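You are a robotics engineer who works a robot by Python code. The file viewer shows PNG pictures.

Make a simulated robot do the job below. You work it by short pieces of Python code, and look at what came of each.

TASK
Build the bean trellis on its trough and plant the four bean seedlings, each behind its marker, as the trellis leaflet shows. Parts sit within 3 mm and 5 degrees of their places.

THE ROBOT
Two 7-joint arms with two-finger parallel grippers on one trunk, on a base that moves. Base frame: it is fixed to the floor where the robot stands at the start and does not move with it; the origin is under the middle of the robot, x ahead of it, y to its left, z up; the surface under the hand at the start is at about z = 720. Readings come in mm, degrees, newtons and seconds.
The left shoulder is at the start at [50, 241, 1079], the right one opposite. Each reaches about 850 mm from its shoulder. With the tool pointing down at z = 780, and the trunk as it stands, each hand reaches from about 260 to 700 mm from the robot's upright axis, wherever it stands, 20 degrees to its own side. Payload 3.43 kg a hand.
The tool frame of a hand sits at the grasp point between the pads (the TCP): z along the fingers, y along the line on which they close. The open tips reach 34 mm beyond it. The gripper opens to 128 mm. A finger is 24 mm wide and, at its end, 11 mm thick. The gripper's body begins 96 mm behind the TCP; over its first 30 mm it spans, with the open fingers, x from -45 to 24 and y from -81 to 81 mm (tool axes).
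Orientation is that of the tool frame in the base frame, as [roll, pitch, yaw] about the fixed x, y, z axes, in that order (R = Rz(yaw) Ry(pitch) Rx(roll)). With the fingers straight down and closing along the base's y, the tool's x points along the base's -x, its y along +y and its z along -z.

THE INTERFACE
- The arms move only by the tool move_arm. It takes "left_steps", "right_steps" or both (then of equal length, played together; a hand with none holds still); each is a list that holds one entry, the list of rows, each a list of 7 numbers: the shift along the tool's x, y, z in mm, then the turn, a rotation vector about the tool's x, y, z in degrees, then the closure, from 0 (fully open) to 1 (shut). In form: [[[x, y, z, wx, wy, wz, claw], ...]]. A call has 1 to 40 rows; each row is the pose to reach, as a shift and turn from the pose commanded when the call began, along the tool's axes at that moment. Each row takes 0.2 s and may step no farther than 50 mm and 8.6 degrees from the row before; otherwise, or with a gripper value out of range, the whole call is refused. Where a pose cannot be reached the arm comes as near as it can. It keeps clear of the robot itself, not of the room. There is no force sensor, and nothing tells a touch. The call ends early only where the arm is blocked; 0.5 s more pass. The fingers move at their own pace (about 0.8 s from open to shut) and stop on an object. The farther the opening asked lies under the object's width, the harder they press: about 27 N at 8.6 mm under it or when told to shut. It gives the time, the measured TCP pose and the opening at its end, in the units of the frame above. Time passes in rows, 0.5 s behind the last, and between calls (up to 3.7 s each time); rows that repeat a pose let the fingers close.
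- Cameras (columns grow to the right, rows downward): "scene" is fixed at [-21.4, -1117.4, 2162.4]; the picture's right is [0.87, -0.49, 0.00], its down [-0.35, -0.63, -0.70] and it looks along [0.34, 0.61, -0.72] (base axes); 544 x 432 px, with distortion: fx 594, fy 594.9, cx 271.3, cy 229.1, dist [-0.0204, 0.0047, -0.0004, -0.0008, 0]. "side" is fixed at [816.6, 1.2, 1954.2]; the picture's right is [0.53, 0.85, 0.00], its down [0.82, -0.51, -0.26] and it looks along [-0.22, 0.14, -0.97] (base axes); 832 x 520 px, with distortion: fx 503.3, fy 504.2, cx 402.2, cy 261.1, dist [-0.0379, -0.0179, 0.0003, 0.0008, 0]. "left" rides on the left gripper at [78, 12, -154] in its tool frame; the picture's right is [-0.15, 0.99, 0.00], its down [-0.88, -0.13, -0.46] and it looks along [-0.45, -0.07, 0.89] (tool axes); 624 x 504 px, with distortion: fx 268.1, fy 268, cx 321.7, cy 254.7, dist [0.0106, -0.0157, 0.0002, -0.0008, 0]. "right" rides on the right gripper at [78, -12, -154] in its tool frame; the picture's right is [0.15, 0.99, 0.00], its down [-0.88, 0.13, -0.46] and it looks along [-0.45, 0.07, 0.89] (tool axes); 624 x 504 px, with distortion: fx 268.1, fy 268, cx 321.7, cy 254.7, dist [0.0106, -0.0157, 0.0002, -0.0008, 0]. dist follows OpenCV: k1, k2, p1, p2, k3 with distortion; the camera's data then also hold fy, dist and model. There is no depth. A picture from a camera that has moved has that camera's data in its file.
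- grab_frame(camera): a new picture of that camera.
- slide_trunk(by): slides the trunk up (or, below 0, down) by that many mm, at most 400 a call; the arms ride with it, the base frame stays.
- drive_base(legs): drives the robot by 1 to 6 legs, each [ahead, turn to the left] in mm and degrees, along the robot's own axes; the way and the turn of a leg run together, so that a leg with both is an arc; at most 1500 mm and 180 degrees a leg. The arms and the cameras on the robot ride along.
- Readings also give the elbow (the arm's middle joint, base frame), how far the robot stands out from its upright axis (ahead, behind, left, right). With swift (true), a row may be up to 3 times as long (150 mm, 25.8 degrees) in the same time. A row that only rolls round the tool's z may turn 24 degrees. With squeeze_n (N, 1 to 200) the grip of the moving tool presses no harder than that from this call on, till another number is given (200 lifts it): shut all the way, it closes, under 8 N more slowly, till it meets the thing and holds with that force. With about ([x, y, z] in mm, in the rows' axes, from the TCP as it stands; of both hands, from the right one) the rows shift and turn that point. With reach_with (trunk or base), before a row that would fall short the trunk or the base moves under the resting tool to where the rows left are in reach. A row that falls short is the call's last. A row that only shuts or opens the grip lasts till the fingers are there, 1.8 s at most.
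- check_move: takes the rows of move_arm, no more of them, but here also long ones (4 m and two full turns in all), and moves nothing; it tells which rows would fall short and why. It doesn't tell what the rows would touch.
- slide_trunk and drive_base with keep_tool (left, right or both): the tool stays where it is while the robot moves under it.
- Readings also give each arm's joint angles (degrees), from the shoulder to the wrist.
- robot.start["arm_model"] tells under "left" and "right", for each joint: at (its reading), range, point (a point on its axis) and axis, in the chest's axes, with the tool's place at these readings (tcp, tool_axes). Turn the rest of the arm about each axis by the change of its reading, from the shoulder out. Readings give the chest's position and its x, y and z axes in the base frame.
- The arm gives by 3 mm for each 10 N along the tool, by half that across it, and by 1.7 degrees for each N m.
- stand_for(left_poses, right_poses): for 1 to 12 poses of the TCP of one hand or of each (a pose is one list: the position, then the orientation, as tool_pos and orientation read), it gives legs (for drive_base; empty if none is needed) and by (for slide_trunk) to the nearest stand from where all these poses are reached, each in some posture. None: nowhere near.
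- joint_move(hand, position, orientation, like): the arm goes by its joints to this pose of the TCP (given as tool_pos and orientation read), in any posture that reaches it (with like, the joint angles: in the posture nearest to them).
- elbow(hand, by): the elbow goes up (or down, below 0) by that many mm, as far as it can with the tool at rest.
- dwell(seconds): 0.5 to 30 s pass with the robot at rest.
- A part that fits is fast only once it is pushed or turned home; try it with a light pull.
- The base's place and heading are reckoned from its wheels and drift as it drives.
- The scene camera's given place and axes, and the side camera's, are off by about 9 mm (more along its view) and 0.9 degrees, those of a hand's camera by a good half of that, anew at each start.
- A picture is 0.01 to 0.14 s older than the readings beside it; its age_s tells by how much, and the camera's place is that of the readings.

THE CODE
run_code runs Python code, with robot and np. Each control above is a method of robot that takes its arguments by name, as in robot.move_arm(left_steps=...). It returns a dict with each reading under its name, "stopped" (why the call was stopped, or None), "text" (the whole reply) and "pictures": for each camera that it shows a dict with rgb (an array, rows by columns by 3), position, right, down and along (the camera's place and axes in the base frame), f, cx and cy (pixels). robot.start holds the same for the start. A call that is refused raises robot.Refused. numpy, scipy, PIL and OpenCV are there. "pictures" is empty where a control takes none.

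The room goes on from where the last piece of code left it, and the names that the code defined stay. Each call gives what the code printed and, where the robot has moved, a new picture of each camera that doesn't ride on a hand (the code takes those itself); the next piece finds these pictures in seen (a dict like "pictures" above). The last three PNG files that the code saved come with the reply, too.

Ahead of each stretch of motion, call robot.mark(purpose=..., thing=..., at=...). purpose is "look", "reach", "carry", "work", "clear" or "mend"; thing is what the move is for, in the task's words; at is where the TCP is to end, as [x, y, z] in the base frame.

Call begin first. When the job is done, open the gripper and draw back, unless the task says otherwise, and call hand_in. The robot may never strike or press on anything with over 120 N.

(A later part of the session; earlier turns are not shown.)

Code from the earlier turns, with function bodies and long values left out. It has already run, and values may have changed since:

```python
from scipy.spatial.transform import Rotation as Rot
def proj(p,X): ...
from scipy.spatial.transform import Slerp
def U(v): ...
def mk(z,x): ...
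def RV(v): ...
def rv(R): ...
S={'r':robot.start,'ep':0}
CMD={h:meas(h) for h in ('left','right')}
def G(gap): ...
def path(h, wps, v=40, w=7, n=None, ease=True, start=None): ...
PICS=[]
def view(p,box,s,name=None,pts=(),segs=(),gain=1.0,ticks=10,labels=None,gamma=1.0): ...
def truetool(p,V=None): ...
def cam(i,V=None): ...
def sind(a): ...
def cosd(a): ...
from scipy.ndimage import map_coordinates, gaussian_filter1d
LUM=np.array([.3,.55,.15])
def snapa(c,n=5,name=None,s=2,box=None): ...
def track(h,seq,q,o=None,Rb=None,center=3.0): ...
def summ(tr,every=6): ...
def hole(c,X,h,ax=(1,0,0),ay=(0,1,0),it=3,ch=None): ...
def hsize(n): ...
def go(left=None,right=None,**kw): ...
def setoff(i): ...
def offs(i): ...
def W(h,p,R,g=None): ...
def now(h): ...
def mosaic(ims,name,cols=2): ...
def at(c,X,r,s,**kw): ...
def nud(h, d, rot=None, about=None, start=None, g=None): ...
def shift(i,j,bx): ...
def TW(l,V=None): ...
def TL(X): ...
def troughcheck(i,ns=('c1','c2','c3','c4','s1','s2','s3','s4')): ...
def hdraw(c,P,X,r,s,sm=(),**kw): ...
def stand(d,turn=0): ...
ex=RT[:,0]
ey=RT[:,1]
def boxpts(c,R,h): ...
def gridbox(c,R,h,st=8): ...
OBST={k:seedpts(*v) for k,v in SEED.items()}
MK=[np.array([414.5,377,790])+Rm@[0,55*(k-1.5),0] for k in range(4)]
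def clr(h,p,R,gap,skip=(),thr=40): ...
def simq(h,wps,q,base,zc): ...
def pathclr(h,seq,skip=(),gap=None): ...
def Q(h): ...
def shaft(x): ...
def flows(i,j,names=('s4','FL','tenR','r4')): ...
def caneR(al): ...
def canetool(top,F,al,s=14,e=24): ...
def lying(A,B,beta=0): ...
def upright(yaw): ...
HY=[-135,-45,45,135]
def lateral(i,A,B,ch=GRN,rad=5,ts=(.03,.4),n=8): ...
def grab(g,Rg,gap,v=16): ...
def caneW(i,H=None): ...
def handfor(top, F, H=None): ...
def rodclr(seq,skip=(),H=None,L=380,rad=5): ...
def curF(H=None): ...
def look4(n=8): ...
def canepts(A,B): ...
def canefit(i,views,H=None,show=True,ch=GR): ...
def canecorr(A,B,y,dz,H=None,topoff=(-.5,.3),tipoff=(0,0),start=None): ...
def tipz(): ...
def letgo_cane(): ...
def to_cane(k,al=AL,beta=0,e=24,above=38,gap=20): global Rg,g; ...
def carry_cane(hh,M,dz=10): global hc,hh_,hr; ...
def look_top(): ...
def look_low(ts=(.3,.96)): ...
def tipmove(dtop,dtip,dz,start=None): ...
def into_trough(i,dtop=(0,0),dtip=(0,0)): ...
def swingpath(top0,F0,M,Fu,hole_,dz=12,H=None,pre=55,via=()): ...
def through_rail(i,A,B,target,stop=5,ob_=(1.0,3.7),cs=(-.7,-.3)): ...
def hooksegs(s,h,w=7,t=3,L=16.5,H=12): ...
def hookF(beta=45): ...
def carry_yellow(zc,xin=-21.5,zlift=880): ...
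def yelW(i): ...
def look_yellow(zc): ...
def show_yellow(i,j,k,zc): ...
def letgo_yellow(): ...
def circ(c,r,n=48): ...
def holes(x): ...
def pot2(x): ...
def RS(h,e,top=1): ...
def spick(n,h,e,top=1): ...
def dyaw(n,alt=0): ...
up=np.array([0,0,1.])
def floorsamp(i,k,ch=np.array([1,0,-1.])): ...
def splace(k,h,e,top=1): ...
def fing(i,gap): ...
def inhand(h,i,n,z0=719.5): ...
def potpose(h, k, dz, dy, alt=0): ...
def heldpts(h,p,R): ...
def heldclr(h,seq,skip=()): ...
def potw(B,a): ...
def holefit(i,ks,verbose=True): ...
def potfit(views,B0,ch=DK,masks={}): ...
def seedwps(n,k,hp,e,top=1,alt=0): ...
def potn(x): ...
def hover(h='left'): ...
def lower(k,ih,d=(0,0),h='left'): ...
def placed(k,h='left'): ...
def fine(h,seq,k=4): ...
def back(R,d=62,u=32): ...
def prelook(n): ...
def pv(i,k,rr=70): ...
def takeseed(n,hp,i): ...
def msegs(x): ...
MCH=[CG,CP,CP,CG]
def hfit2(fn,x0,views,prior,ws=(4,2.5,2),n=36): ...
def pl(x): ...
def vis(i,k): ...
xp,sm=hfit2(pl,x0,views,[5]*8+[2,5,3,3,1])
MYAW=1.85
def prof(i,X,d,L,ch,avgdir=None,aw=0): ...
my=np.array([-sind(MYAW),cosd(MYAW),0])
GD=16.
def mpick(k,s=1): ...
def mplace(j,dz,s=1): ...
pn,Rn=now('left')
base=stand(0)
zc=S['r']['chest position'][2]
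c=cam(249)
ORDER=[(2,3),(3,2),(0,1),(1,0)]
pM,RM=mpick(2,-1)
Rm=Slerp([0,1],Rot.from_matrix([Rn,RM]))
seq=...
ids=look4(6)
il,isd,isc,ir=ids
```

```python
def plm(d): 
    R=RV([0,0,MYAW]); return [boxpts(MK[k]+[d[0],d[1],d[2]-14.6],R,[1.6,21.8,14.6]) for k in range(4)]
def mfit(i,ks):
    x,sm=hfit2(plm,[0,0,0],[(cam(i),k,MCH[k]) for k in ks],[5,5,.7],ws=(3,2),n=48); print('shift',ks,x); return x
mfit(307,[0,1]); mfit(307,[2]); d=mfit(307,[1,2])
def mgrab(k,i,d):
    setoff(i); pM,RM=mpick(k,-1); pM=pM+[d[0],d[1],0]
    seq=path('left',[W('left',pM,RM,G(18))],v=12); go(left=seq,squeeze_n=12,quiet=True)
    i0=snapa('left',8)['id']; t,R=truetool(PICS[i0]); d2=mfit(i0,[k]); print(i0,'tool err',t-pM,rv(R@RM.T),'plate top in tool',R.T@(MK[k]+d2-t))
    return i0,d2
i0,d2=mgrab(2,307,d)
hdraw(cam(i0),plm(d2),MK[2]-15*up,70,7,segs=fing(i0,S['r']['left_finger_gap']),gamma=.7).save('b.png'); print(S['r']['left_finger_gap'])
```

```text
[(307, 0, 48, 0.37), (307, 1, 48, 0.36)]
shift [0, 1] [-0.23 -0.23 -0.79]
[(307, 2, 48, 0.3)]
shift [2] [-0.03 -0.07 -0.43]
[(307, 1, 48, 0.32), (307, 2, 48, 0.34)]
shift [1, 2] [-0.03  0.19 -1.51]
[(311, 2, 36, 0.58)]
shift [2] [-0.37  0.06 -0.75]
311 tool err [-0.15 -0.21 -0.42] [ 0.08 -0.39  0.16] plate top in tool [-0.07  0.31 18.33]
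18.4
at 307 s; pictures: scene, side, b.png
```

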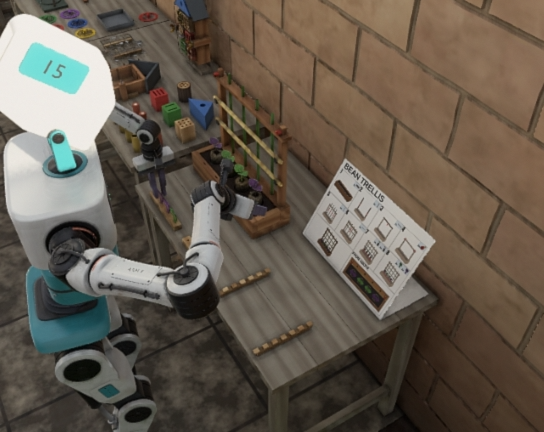

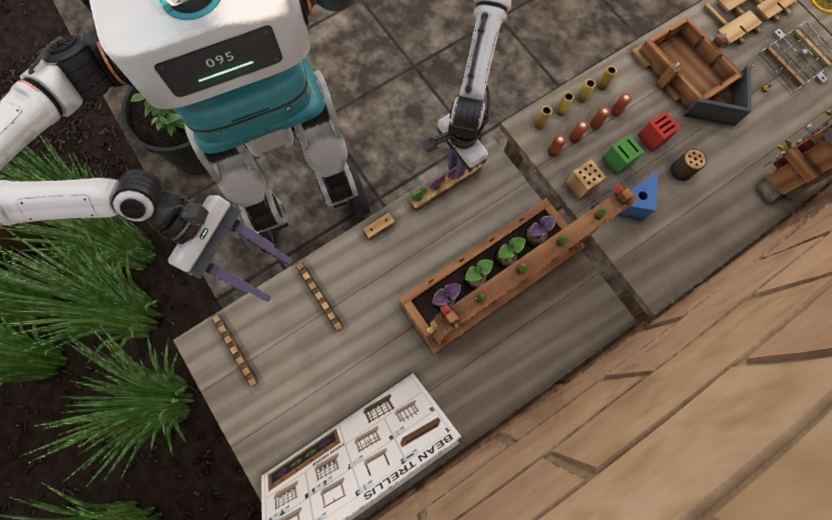

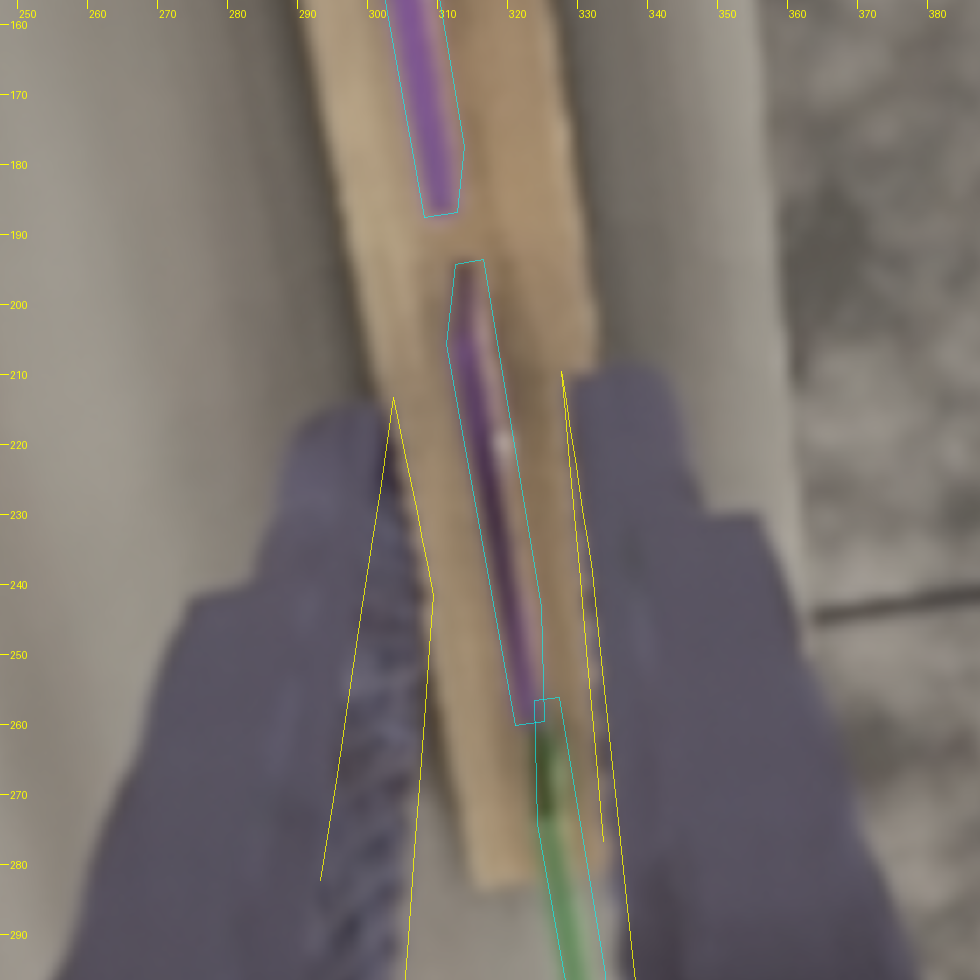

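```python
go(left=[(CMD['left'][0],CMD['left'][1],1.0)],squeeze_n=12)
i1=snapa('left',8)['id']; print(i1, shift(i0,i1,(285,120,330,190)))
mosaic([view(cam(i0),(290,170,350,270),9),view(cam(i1),(290,170,350,270),9)],'a.png',2)
t,R=truetool(PICS[i0]); MH=dict(top=R.T@(MK[2]+d2-t),up=R.T@up,ay=R.T@my); print(MH)
```

```text
left tcp [414.  404.  811.3] err [ 5.5   7.83 -1.1 ] rot err [0.04, -0.17, 0.1] gap 2.1 q [61.5, 86.1, -94.0, 117.0, 71.7, -62.1, 137.8] elb [213.2, 576.1, 1196.2]
t 307.7 chest [35.8, 47.9, 1212.0] base [31.9, 47.1, -9.7]
312 (np.float64(0.25), np.float64(-1.5), 0.99)
{'top': array([-0.07,  0.31, 18.33]), 'up': array([-0.  , -0.01, -1.  ]), 'ay': array([-1., -0.,  0.])}
at 308 s; pictures: scene, side, a.png
```

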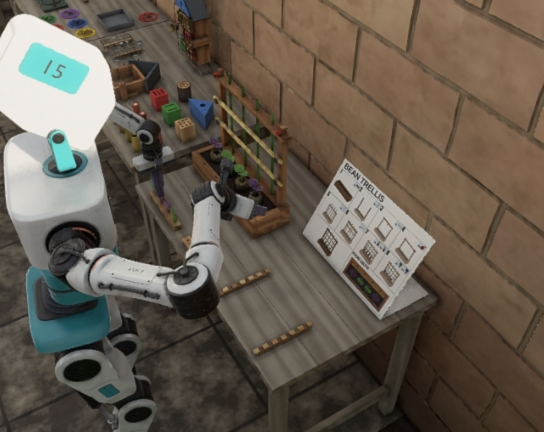

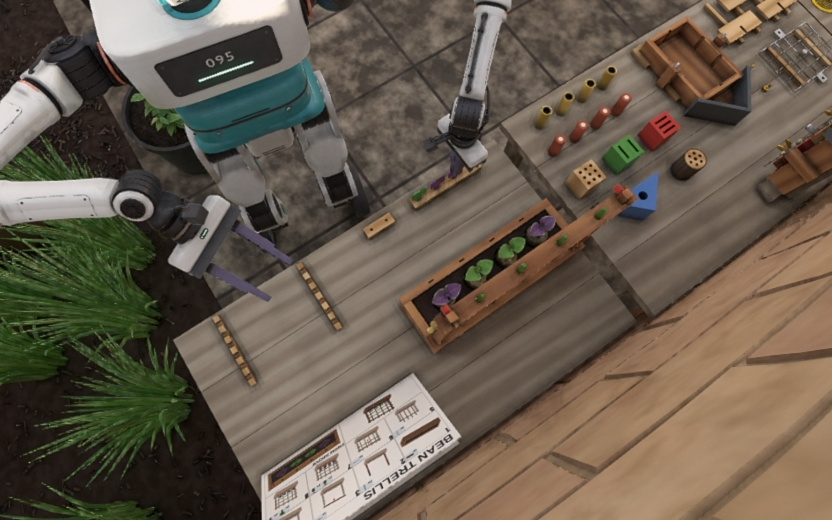

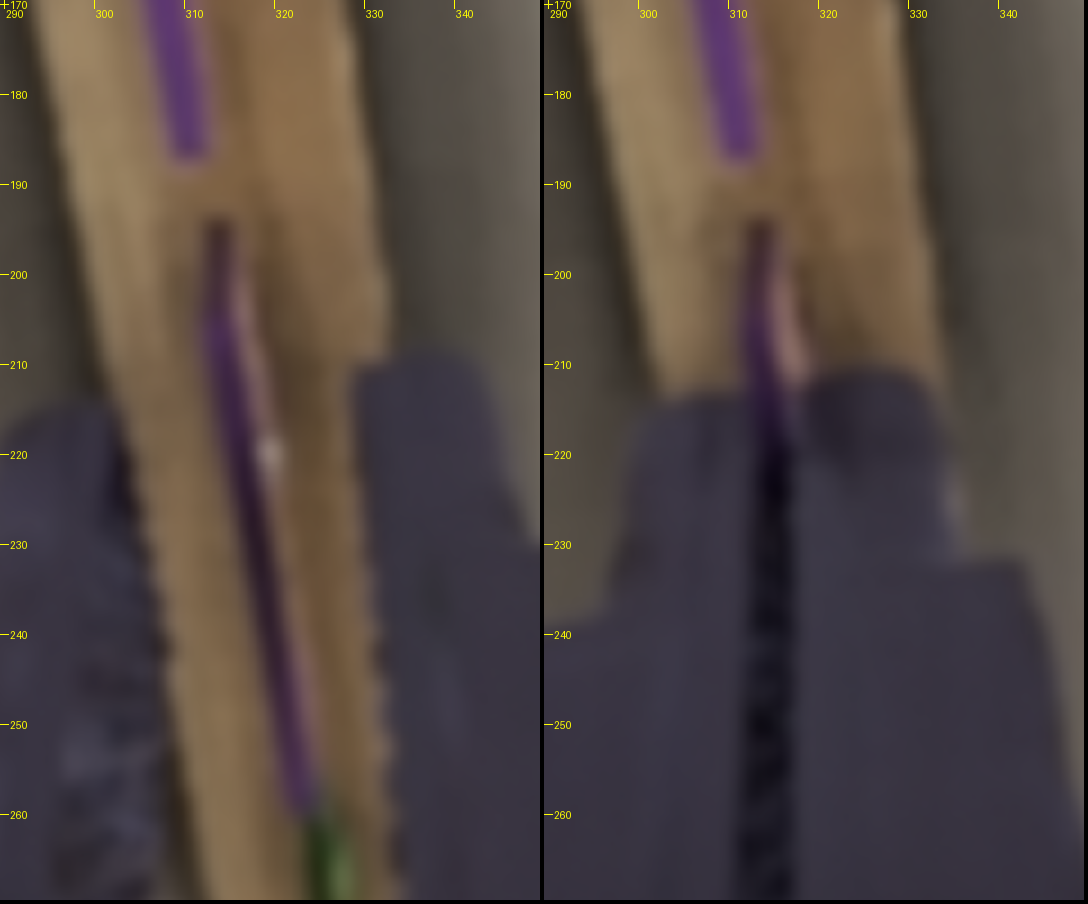

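```python
ML=70.
def mpose(j,dz):
    # tool pose that holds the marker upright with its tip dz above the rim over slot j
    u=MH['up'].copy(); u[1]=0; u=U(u); a=np.array([u[2],0,-u[0]]); A=np.column_stack([a,np.cross(u,a),u]); B=np.column_stack([ey,np.cross(up,ey),up]); R=B@A.T
    return TW([-120,HY[j],dz+ML])-R@MH['top'],R
def mtip(i,L=None):
    t,R=truetool(PICS[i]); u=MH['up'].copy(); u[1]=0; u=U(u); return t+R@(MH['top']-(L or ML)*u),R@u
def mcarry(k,j,i):
    setoff(i); OBST.pop('M%d'%k,None); pq,Rq=mpose(j,18); pn,Rn=now('left'); d=U((pq-pn)*[1,1,0])
    s1=path('left',[W('left',pn+27*up,Rn)],v=14,ease=False)
    s2=path('left',[W('left',pn+60*up+12*d,Rn),W('left',pq-45*d+12*up,Rq),W('left',pq,Rq)],v=30,start=s1[-1]); seq=s1+s2
    print(len(seq),pathclr('left',fine('left',seq),gap=3)); return seq,pq
print(mpose(3,18))
seq,pq=mcarry(2,3,312)
robot.mark(purpose='carry',thing='purple marker',at=(pq-46*up).tolist())
go(left=seq)
ids=look4(8); print(ids); il,isd,isc,ir=ids; X,u=mtip(il); print('tip local',TL(X),'tilt',57.3*u[:2]); troughcheck(il,('s3','s4'))
def slot(j): return np.array([TW([-120+a,HY[j]+b,0]) for a,b in((-2,-7.5),(2,-7.5),(2,7.5),(-2,7.5),(-2,-7.5))])
def mark3(i):
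    t,R=truetool(PICS[i]); u=MH['up'].copy(); u[1]=0; u=U(u); a=np.array([u[2],0,-u[0]]); out=[]
    for s in(-1.5,1.5):
        P=np.array([(-22,0),(22,0),(22,-30),(7,-30),(7,-ML),(-7,-ML),(-7,-30),(-22,-30),(-22,0)]); out.append({'s':t+(MH['top']+P[:,:1]*a+P[:,1:]*u+[0,s,0])@R.T,'c':(255,255,0,120)})
    return out
mosaic([view(cam(il),(285,165,345,225),14,gamma=.7),view(cam(il),(285,165,345,225),14,gamma=.7,segs=[slot(3)]+mark3(il))],'a.png',2)
view(cam(il),(200,40,440,300),4,name='b.png',segs=[slot(j) for j in range(4)]+[[TW([x_,-220,0]),TW([x_,220,0])] for x_ in(-130,-110)],ticks=20,gamma=.8)
mosaic([at(cam(i),X+30*up,r,420/r,gamma=.8) for i,r in((ir,30),(isd,25),(isc,22))]+[at(cam(ir),X+30*up,30,14,gamma=.8,segs=mark3(il))],'c.png',2)
```

```text
(array([614.54, 460.53, 906.08]), array([[ 0.04, -1.  , -0.  ],
       [-1.  , -0.04,  0.  ],
       [-0.  ,  0.  , -1.  ]]))
11 {'M1': (22.1, 2), 'M3': (22.7, 2), 'mholder': (36.4, 2), 'S4': (19.3, 0), 'yu': (32.6, 4)}
left tcp [613.7 460.4 906.3] err [ 5.73  5.97 -1.09] rot err [-0.11, 0.09, -0.12] gap 2.3 q [77.1, 63.6, -83.1, 68.6, 86.5, -83.8, 107.0] elb [325.7, 519.3, 1177.6]
t 310.4 chest [36.1, 49.2, 1209.8] base [31.9, 47.1, -9.7]
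[313, 314, 315, 316]
tip local [-119.93  134.7    18.42] tilt [0.3  0.09]
trough {'s3': [-0.2, -0.3], 's4': [-0.5, 0.1]}
at 310 s; pictures: scene, side, a.png, b.png, c.png
```

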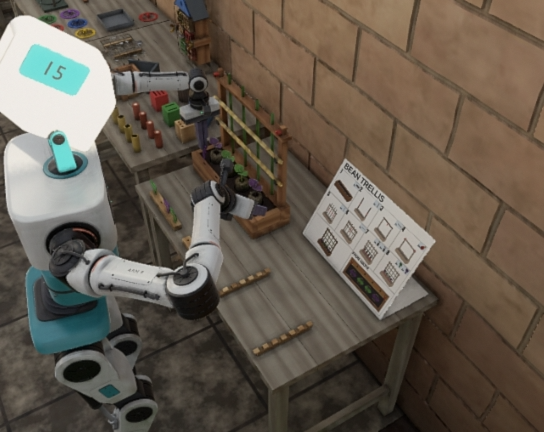

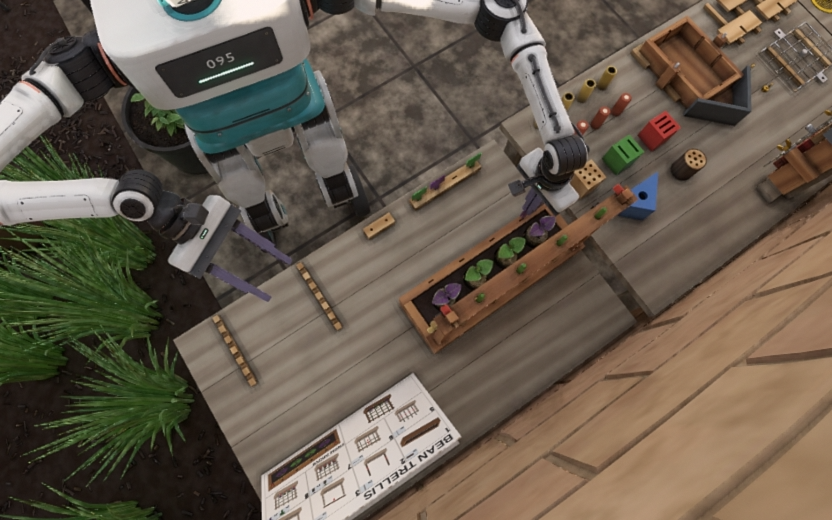

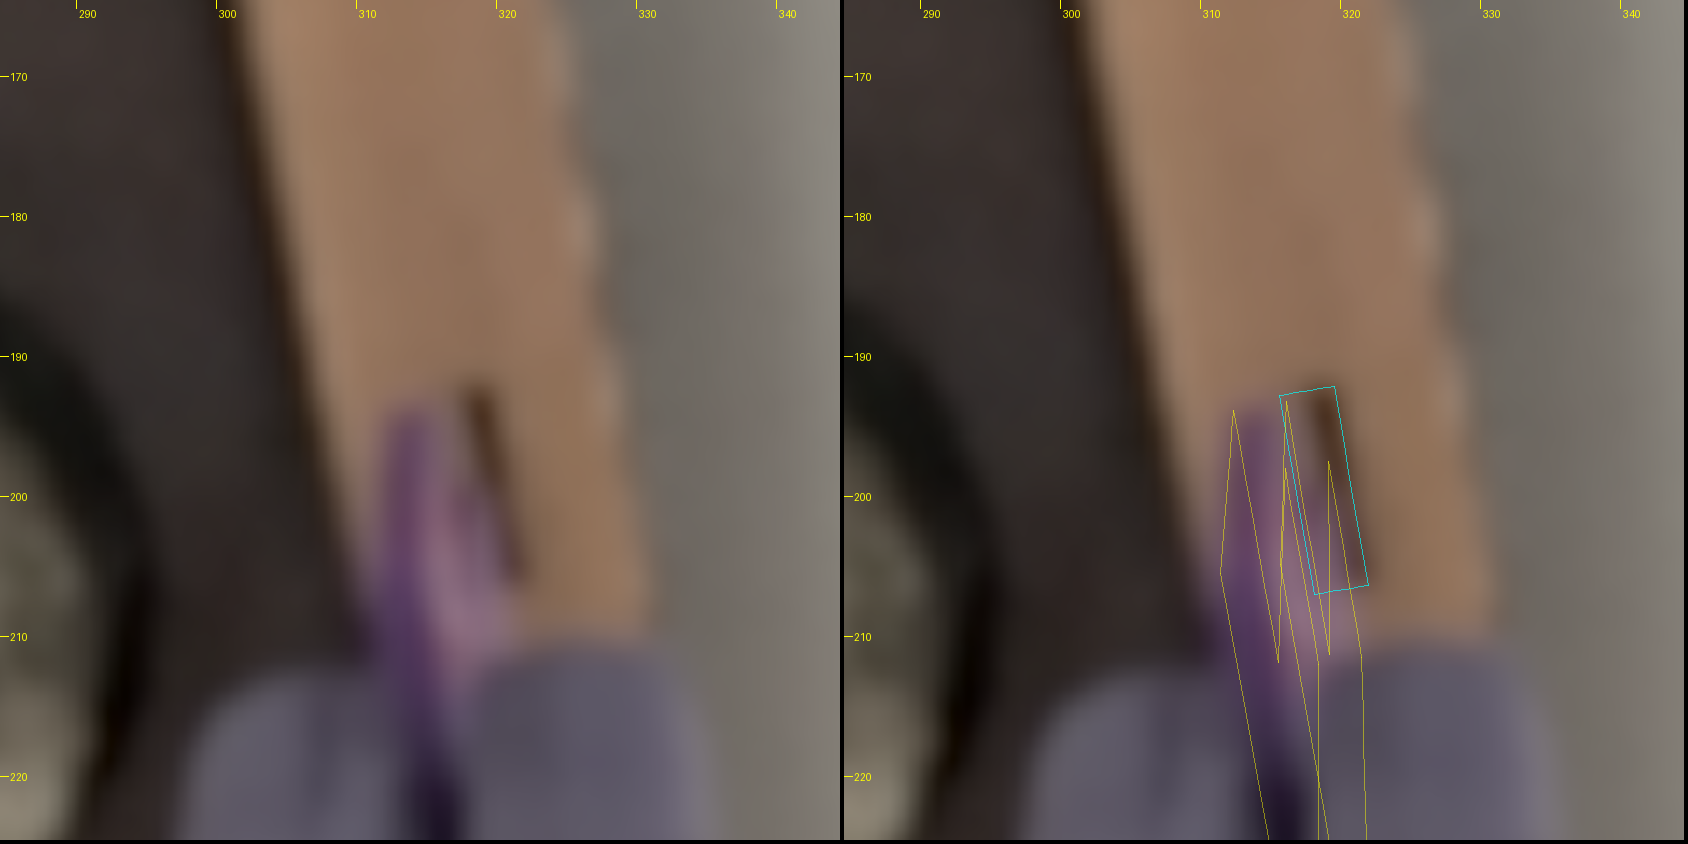

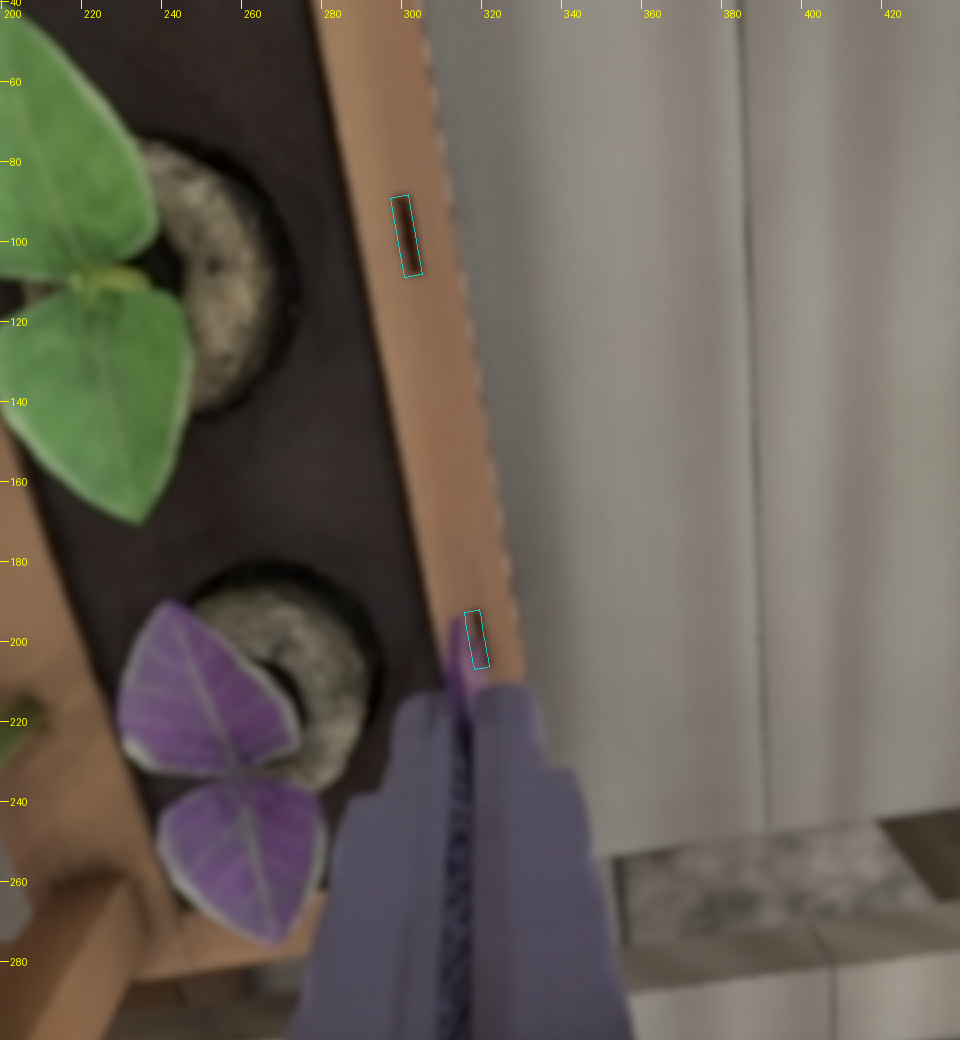

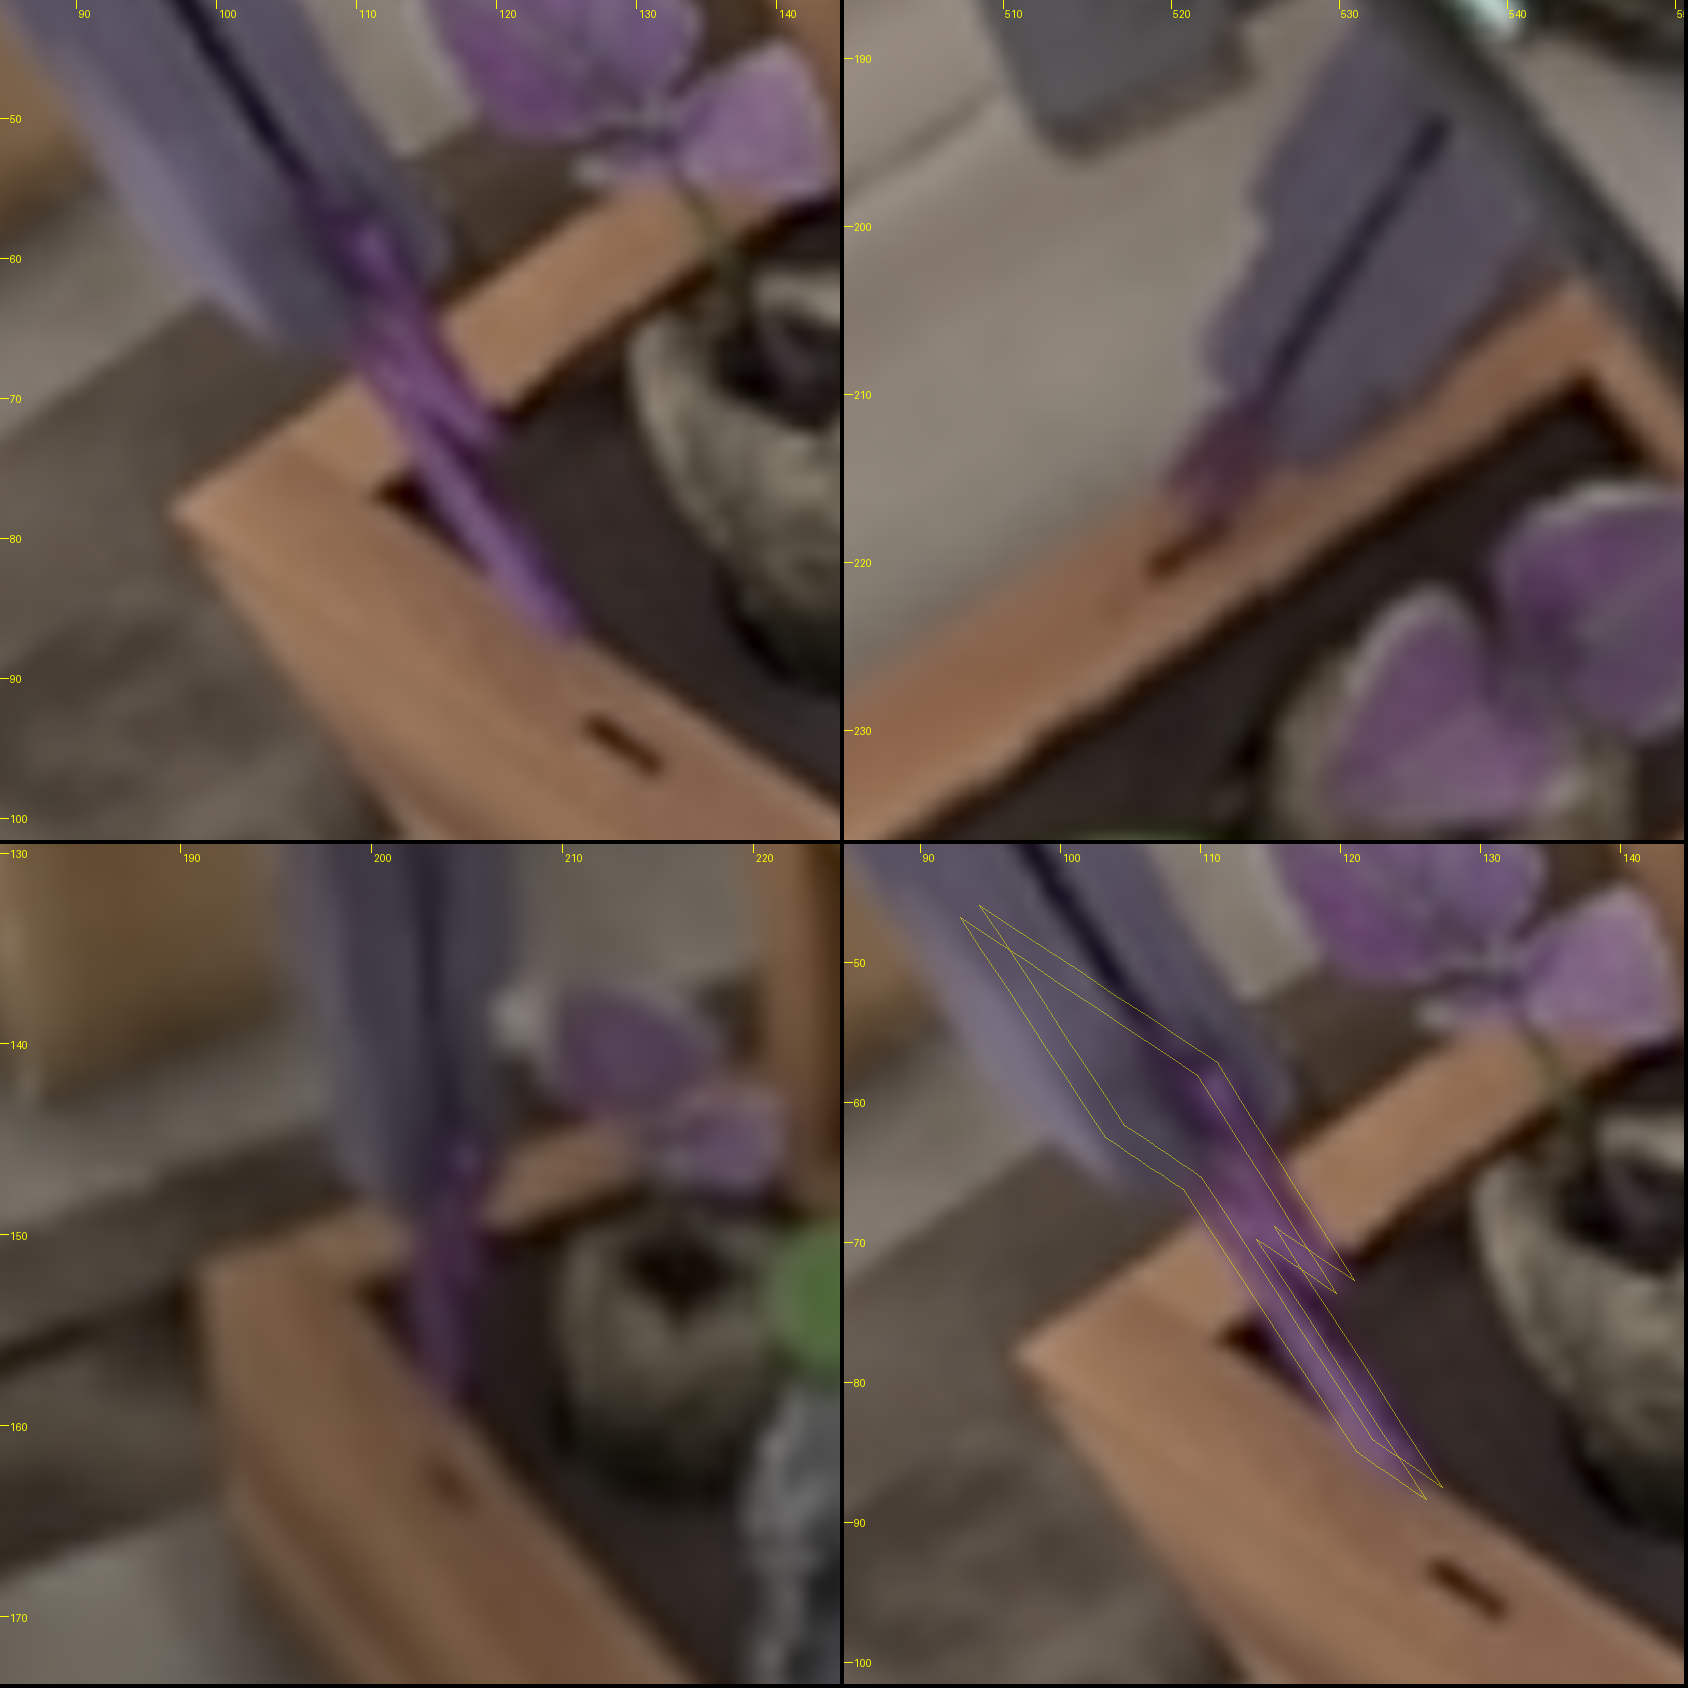

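```python
def edgex(i,y0,y1):
    s,v,g=prof(i,TW([-110,(y0+y1)/2,0]),ex,4,np.array([1.,0,0]),ey,abs(y1-y0)/2); w=np.maximum(-g-.5*(-g).max(),0); return (s*w).sum()/w.sum()
def slotc(i,j):
    X=TW([-120,HY[j],0]); s,v,g=prof(i,X,ex,5,-LUM,ey,4); 
    def pk(g): w=np.maximum(g-.5*g.max(),0); return (s*w).sum()/w.sum()
    cx=(pk(g)+pk(-g))/2; s,v,g=prof(i,X+cx*ex,ey,11,-LUM,ex,.7); return np.array([cx,(pk(g)+pk(-g))/2])
def mmeas(i,j,ref=None):
    X,u=mtip(i); l=TL(X)-[-120,HY[j],0]
    if j>0:
        dn=slotc(i,j-1); e0=edgex(i,HY[j-1]-10,HY[j-1]+10); e1=edgex(i,HY[j]-40,HY[j]-22); dx=dn[0]+(e1-e0)*90/59; d=np.array([dx,dn[1],0])
    else: d=ref
    r=l-d; print('pic',i,'tip by reading',l,'trough seen at',d,'=> tip vs slot',r,'tilt',57.3*(u@ex),57.3*(u@ey)); return r
r=mmeas(313,3); print(edgex(313,35,55),edgex(313,65,85),edgex(313,95,113))
def mstep(r,z,v=8,gain=1.):
    a=nud('left',-gain*(r[0]*ex+r[1]*ey)+(z-r[2])*up); n=max(2,int(np.ceil(abs(z-r[2])/v)))
    p0=CMD['left'][0]; d=a[0]-p0; seq=[(p0+d*[min(1,2*(k+1)/n),min(1,2*(k+1)/n),(k+1)/n],a[1],a[2]) for k in range(n)]
    go(left=seq,quiet=True); return snapa('left',8)['id']
i=mstep(r,3.0); r=mmeas(i,3); ir=snapa('right',8)['id']
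def mshow(i,j,ir=None):
    ims=[view(cam(i),(295,175,340,220),14,gamma=.7),view(cam(i),(295,175,340,220),14,gamma=.7,segs=[slot(j)]+mark3(i))]
    if ir is not None: ims+=[at(cam(ir),TW([-120,HY[j],12]),18,17.5,gamma=.8)]
    mosaic(ims,'a.png',3)
mshow(i,3,ir)
```

```text
pic 313 tip by reading [ 0.07 -0.3  18.42] trough seen at [-0.35 -0.26  0.  ] => tip vs slot [ 0.42 -0.05 18.42] tilt 0.3051623835306324 0.07959763617360725
0.16068055612641494 0.15523998264250377 0.15744571742017727
pic 317 tip by reading [-0.94  0.34  1.14] trough seen at [-0.25  0.85  0.  ] => tip vs slot [-0.69 -0.51  1.14] tilt 0.3475755472962635 0.04971480588849227
at 311 s; pictures: scene, side, a.png
```

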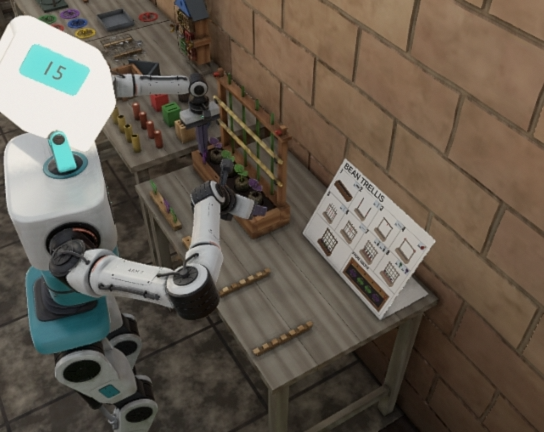

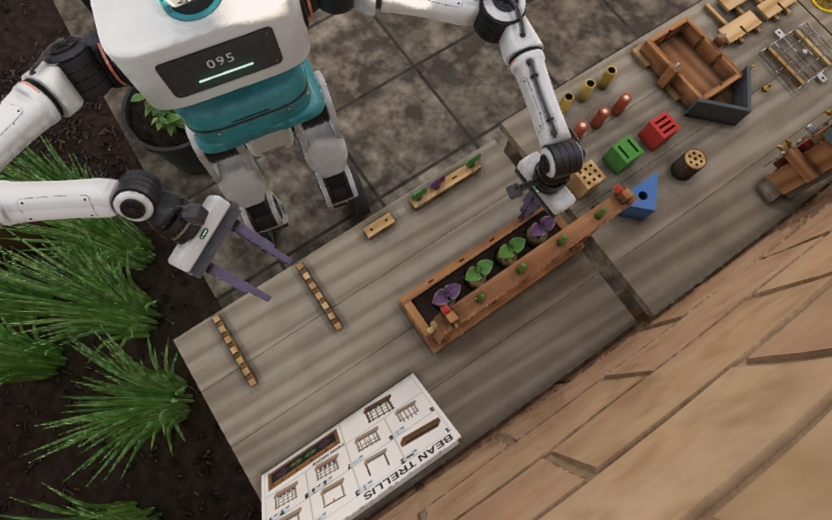

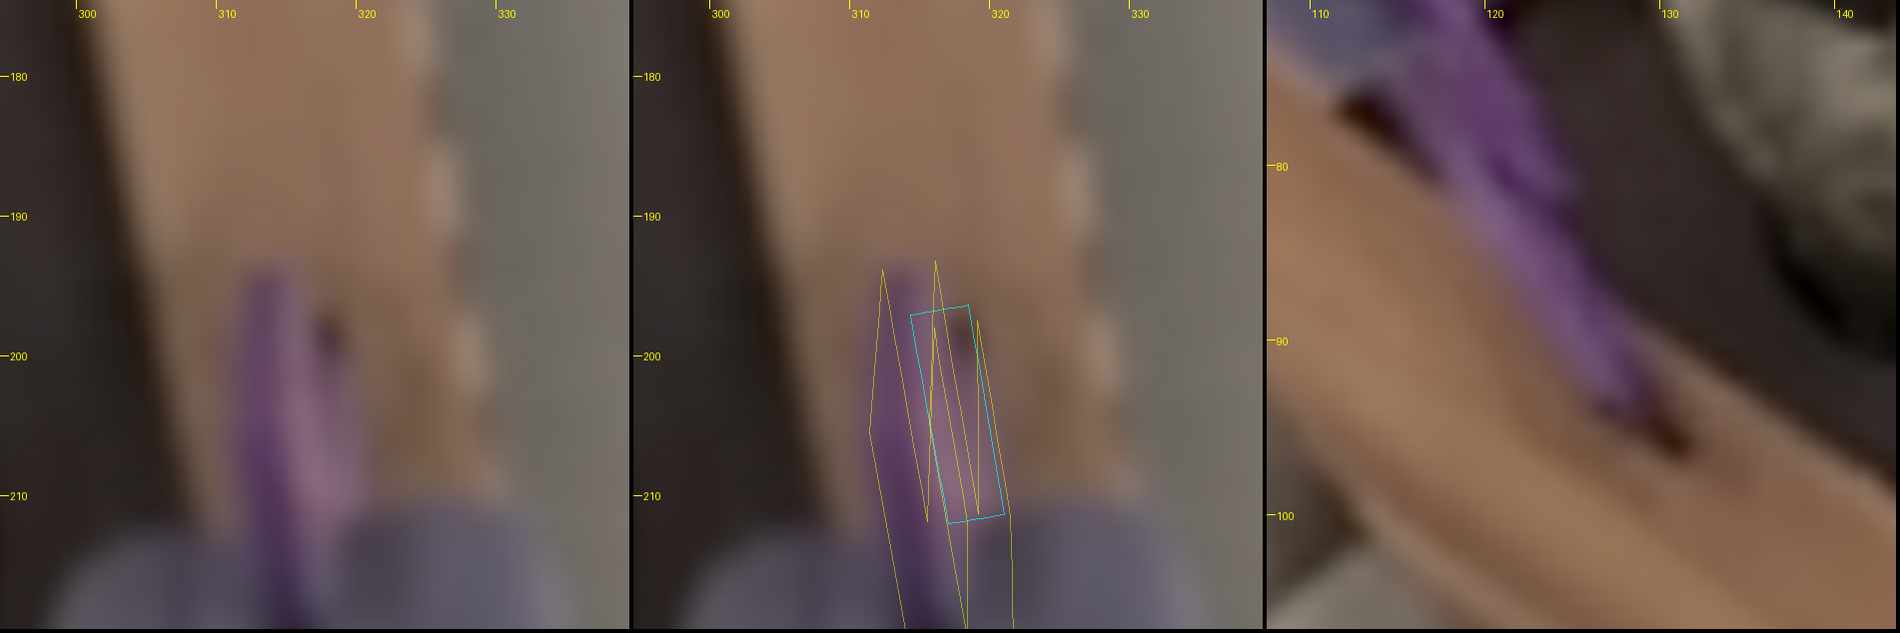

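```python
go(left=[nud('left',.5*ex+.35*ey)],quiet=True); i=snapa('left',8)['id']; r=mmeas(i,3); ir=snapa('right',8)['id']; mshow(i,3,ir)
```

```text
pic 319 tip by reading [-1.13  0.67  3.06] trough seen at [-0.91  0.01  0.  ] => tip vs slot [-0.22  0.66  3.06] tilt 0.3049844485555804 0.11925537131240131
at 312 s; pictures: scene, side, a.png
```

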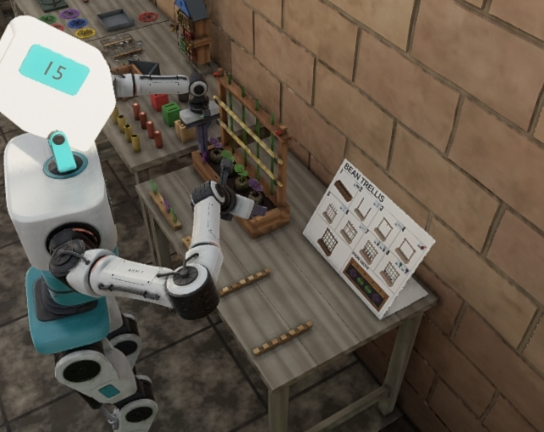

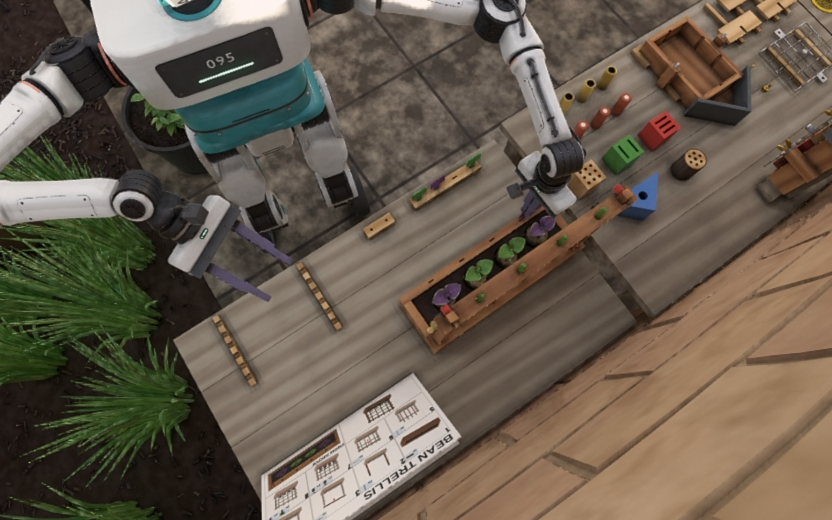

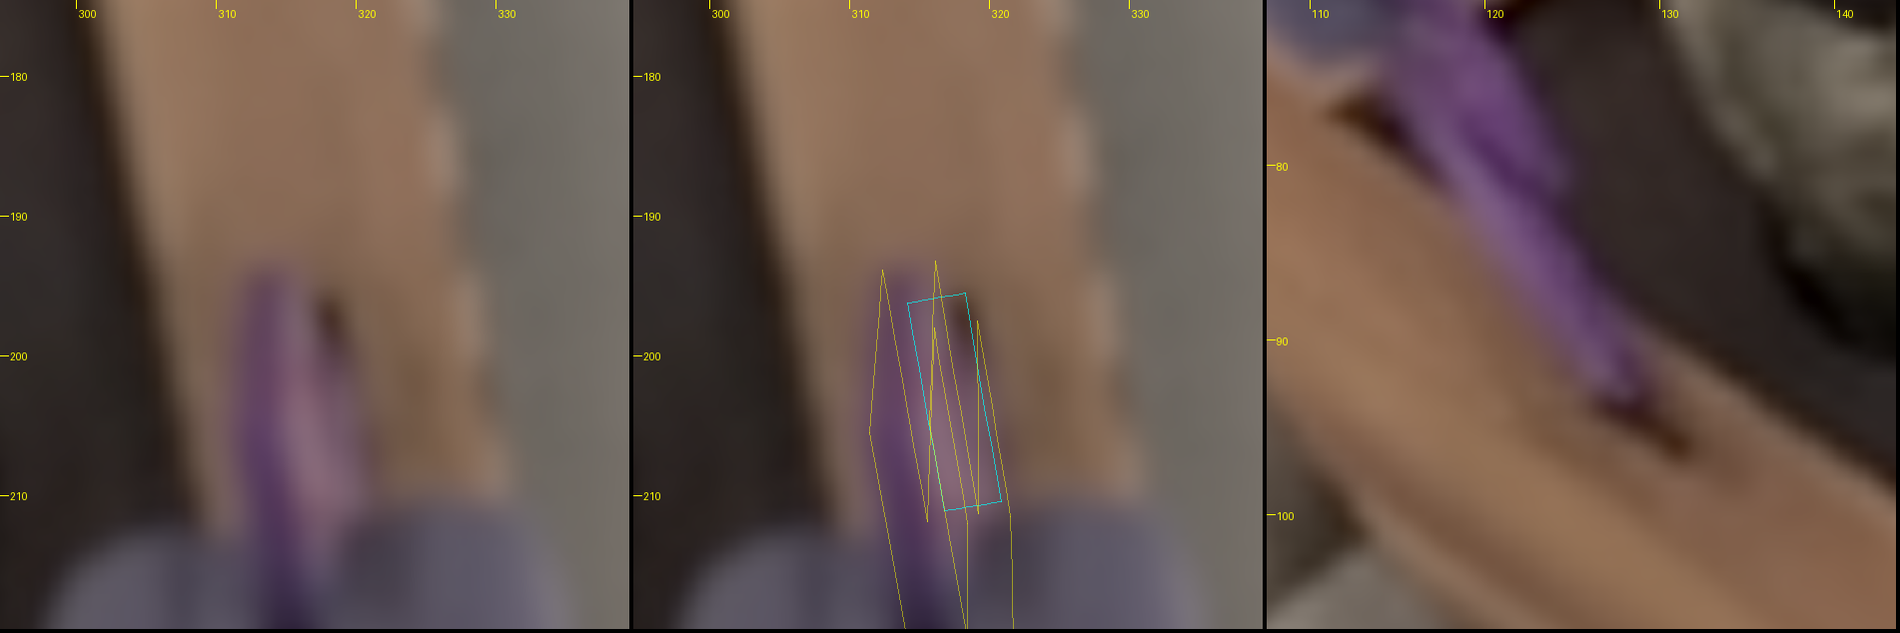

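```python
i_before=i
i=mstep(np.array([-.28,.3,2.5]),-6,v=3); r=mmeas(i,3); ir=snapa('right',8)['id']; mshow(i,3,ir)
def corner(i,k):
    # row of the plate's near lower corner and column of its near edge, in the hand camera
    img=np.asarray(PICS[i]['rgb'],np.float32)@(np.array([0,-1,1.]) if k in(1,2) else np.array([-1,1.,0])); vs=np.arange(184,204,.1)
    v=np.mean([map_coordinates(img,[vs,0*vs+u],order=3) for u in(313,313.5,314)],0); g=np.gradient(gaussian_filter1d(v,5)); w=np.maximum(g-.5*g.max(),0); return round(float((vs*w).sum()/w.sum()),2)
print([corner(q,2) for q in(311,312,313,317,319,i)])
```

```text
pic 321 tip by reading [-0.56 -0.26 -6.47] trough seen at [-0.74 -0.65  0.  ] => tip vs slot [ 0.18  0.39 -6.47] tilt 0.4169027484700801 0.07236544754311032
[194.33, 194.14, 193.7, 193.67, 193.78, 193.76]
at 312 s; pictures: scene, side, a.png
```

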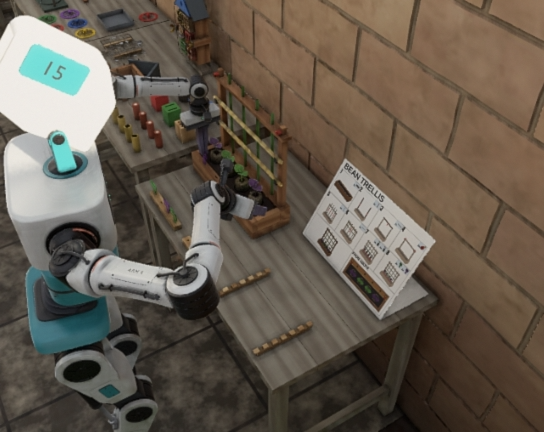

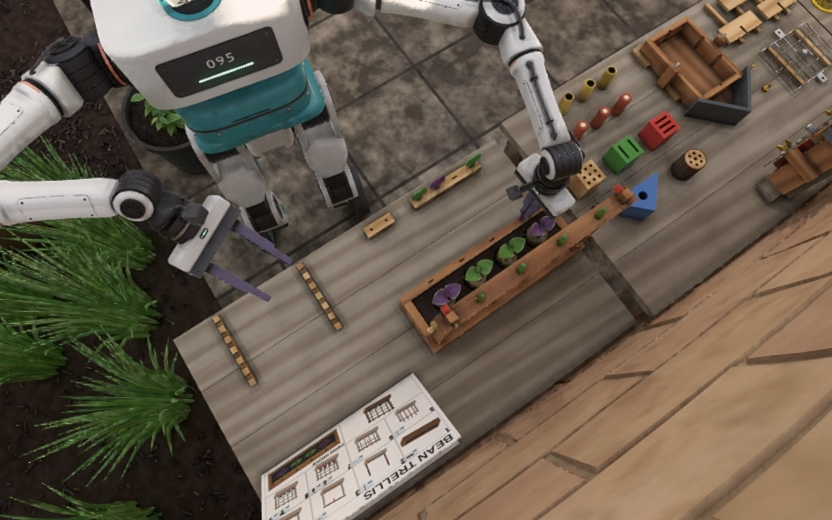

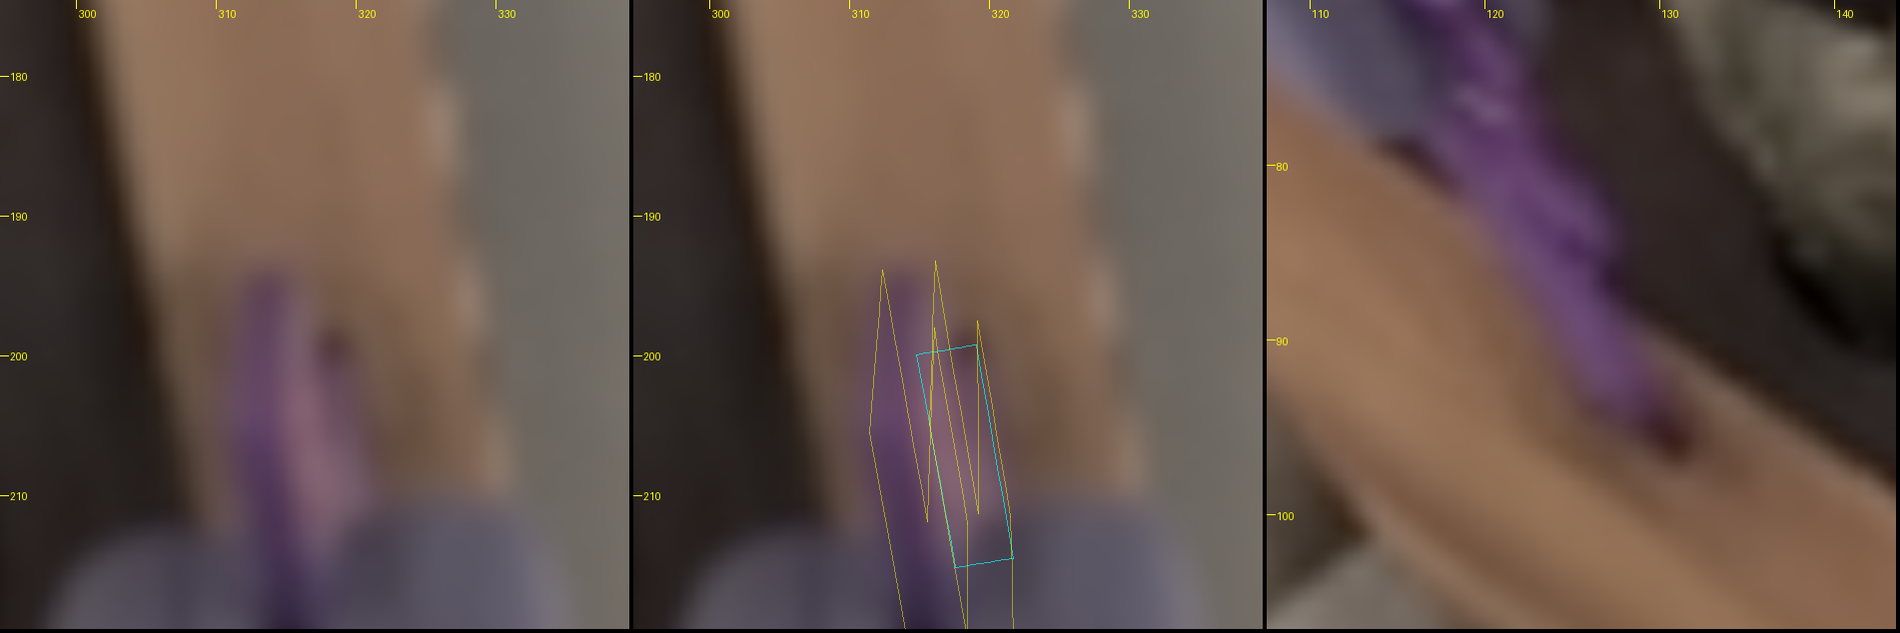

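```python
i=mstep(np.array([0,.2,r[2]]),-21,v=5); r=mmeas(i,3); ir=snapa('right',8)['id']; mshow(i,3,ir); print(corner(i,2),offs(i)[0])
```

```text
pic 323 tip by reading [ -0.58  -0.63 -20.26] trough seen at [-0.55 -0.49  0.  ] => tip vs slot [ -0.03  -0.15 -20.26] tilt 0.29544586428592745 0.12271555116445083
193.84 [ 5.46  6.16 -1.14]
at 313 s; pictures: scene, side, a.png
```

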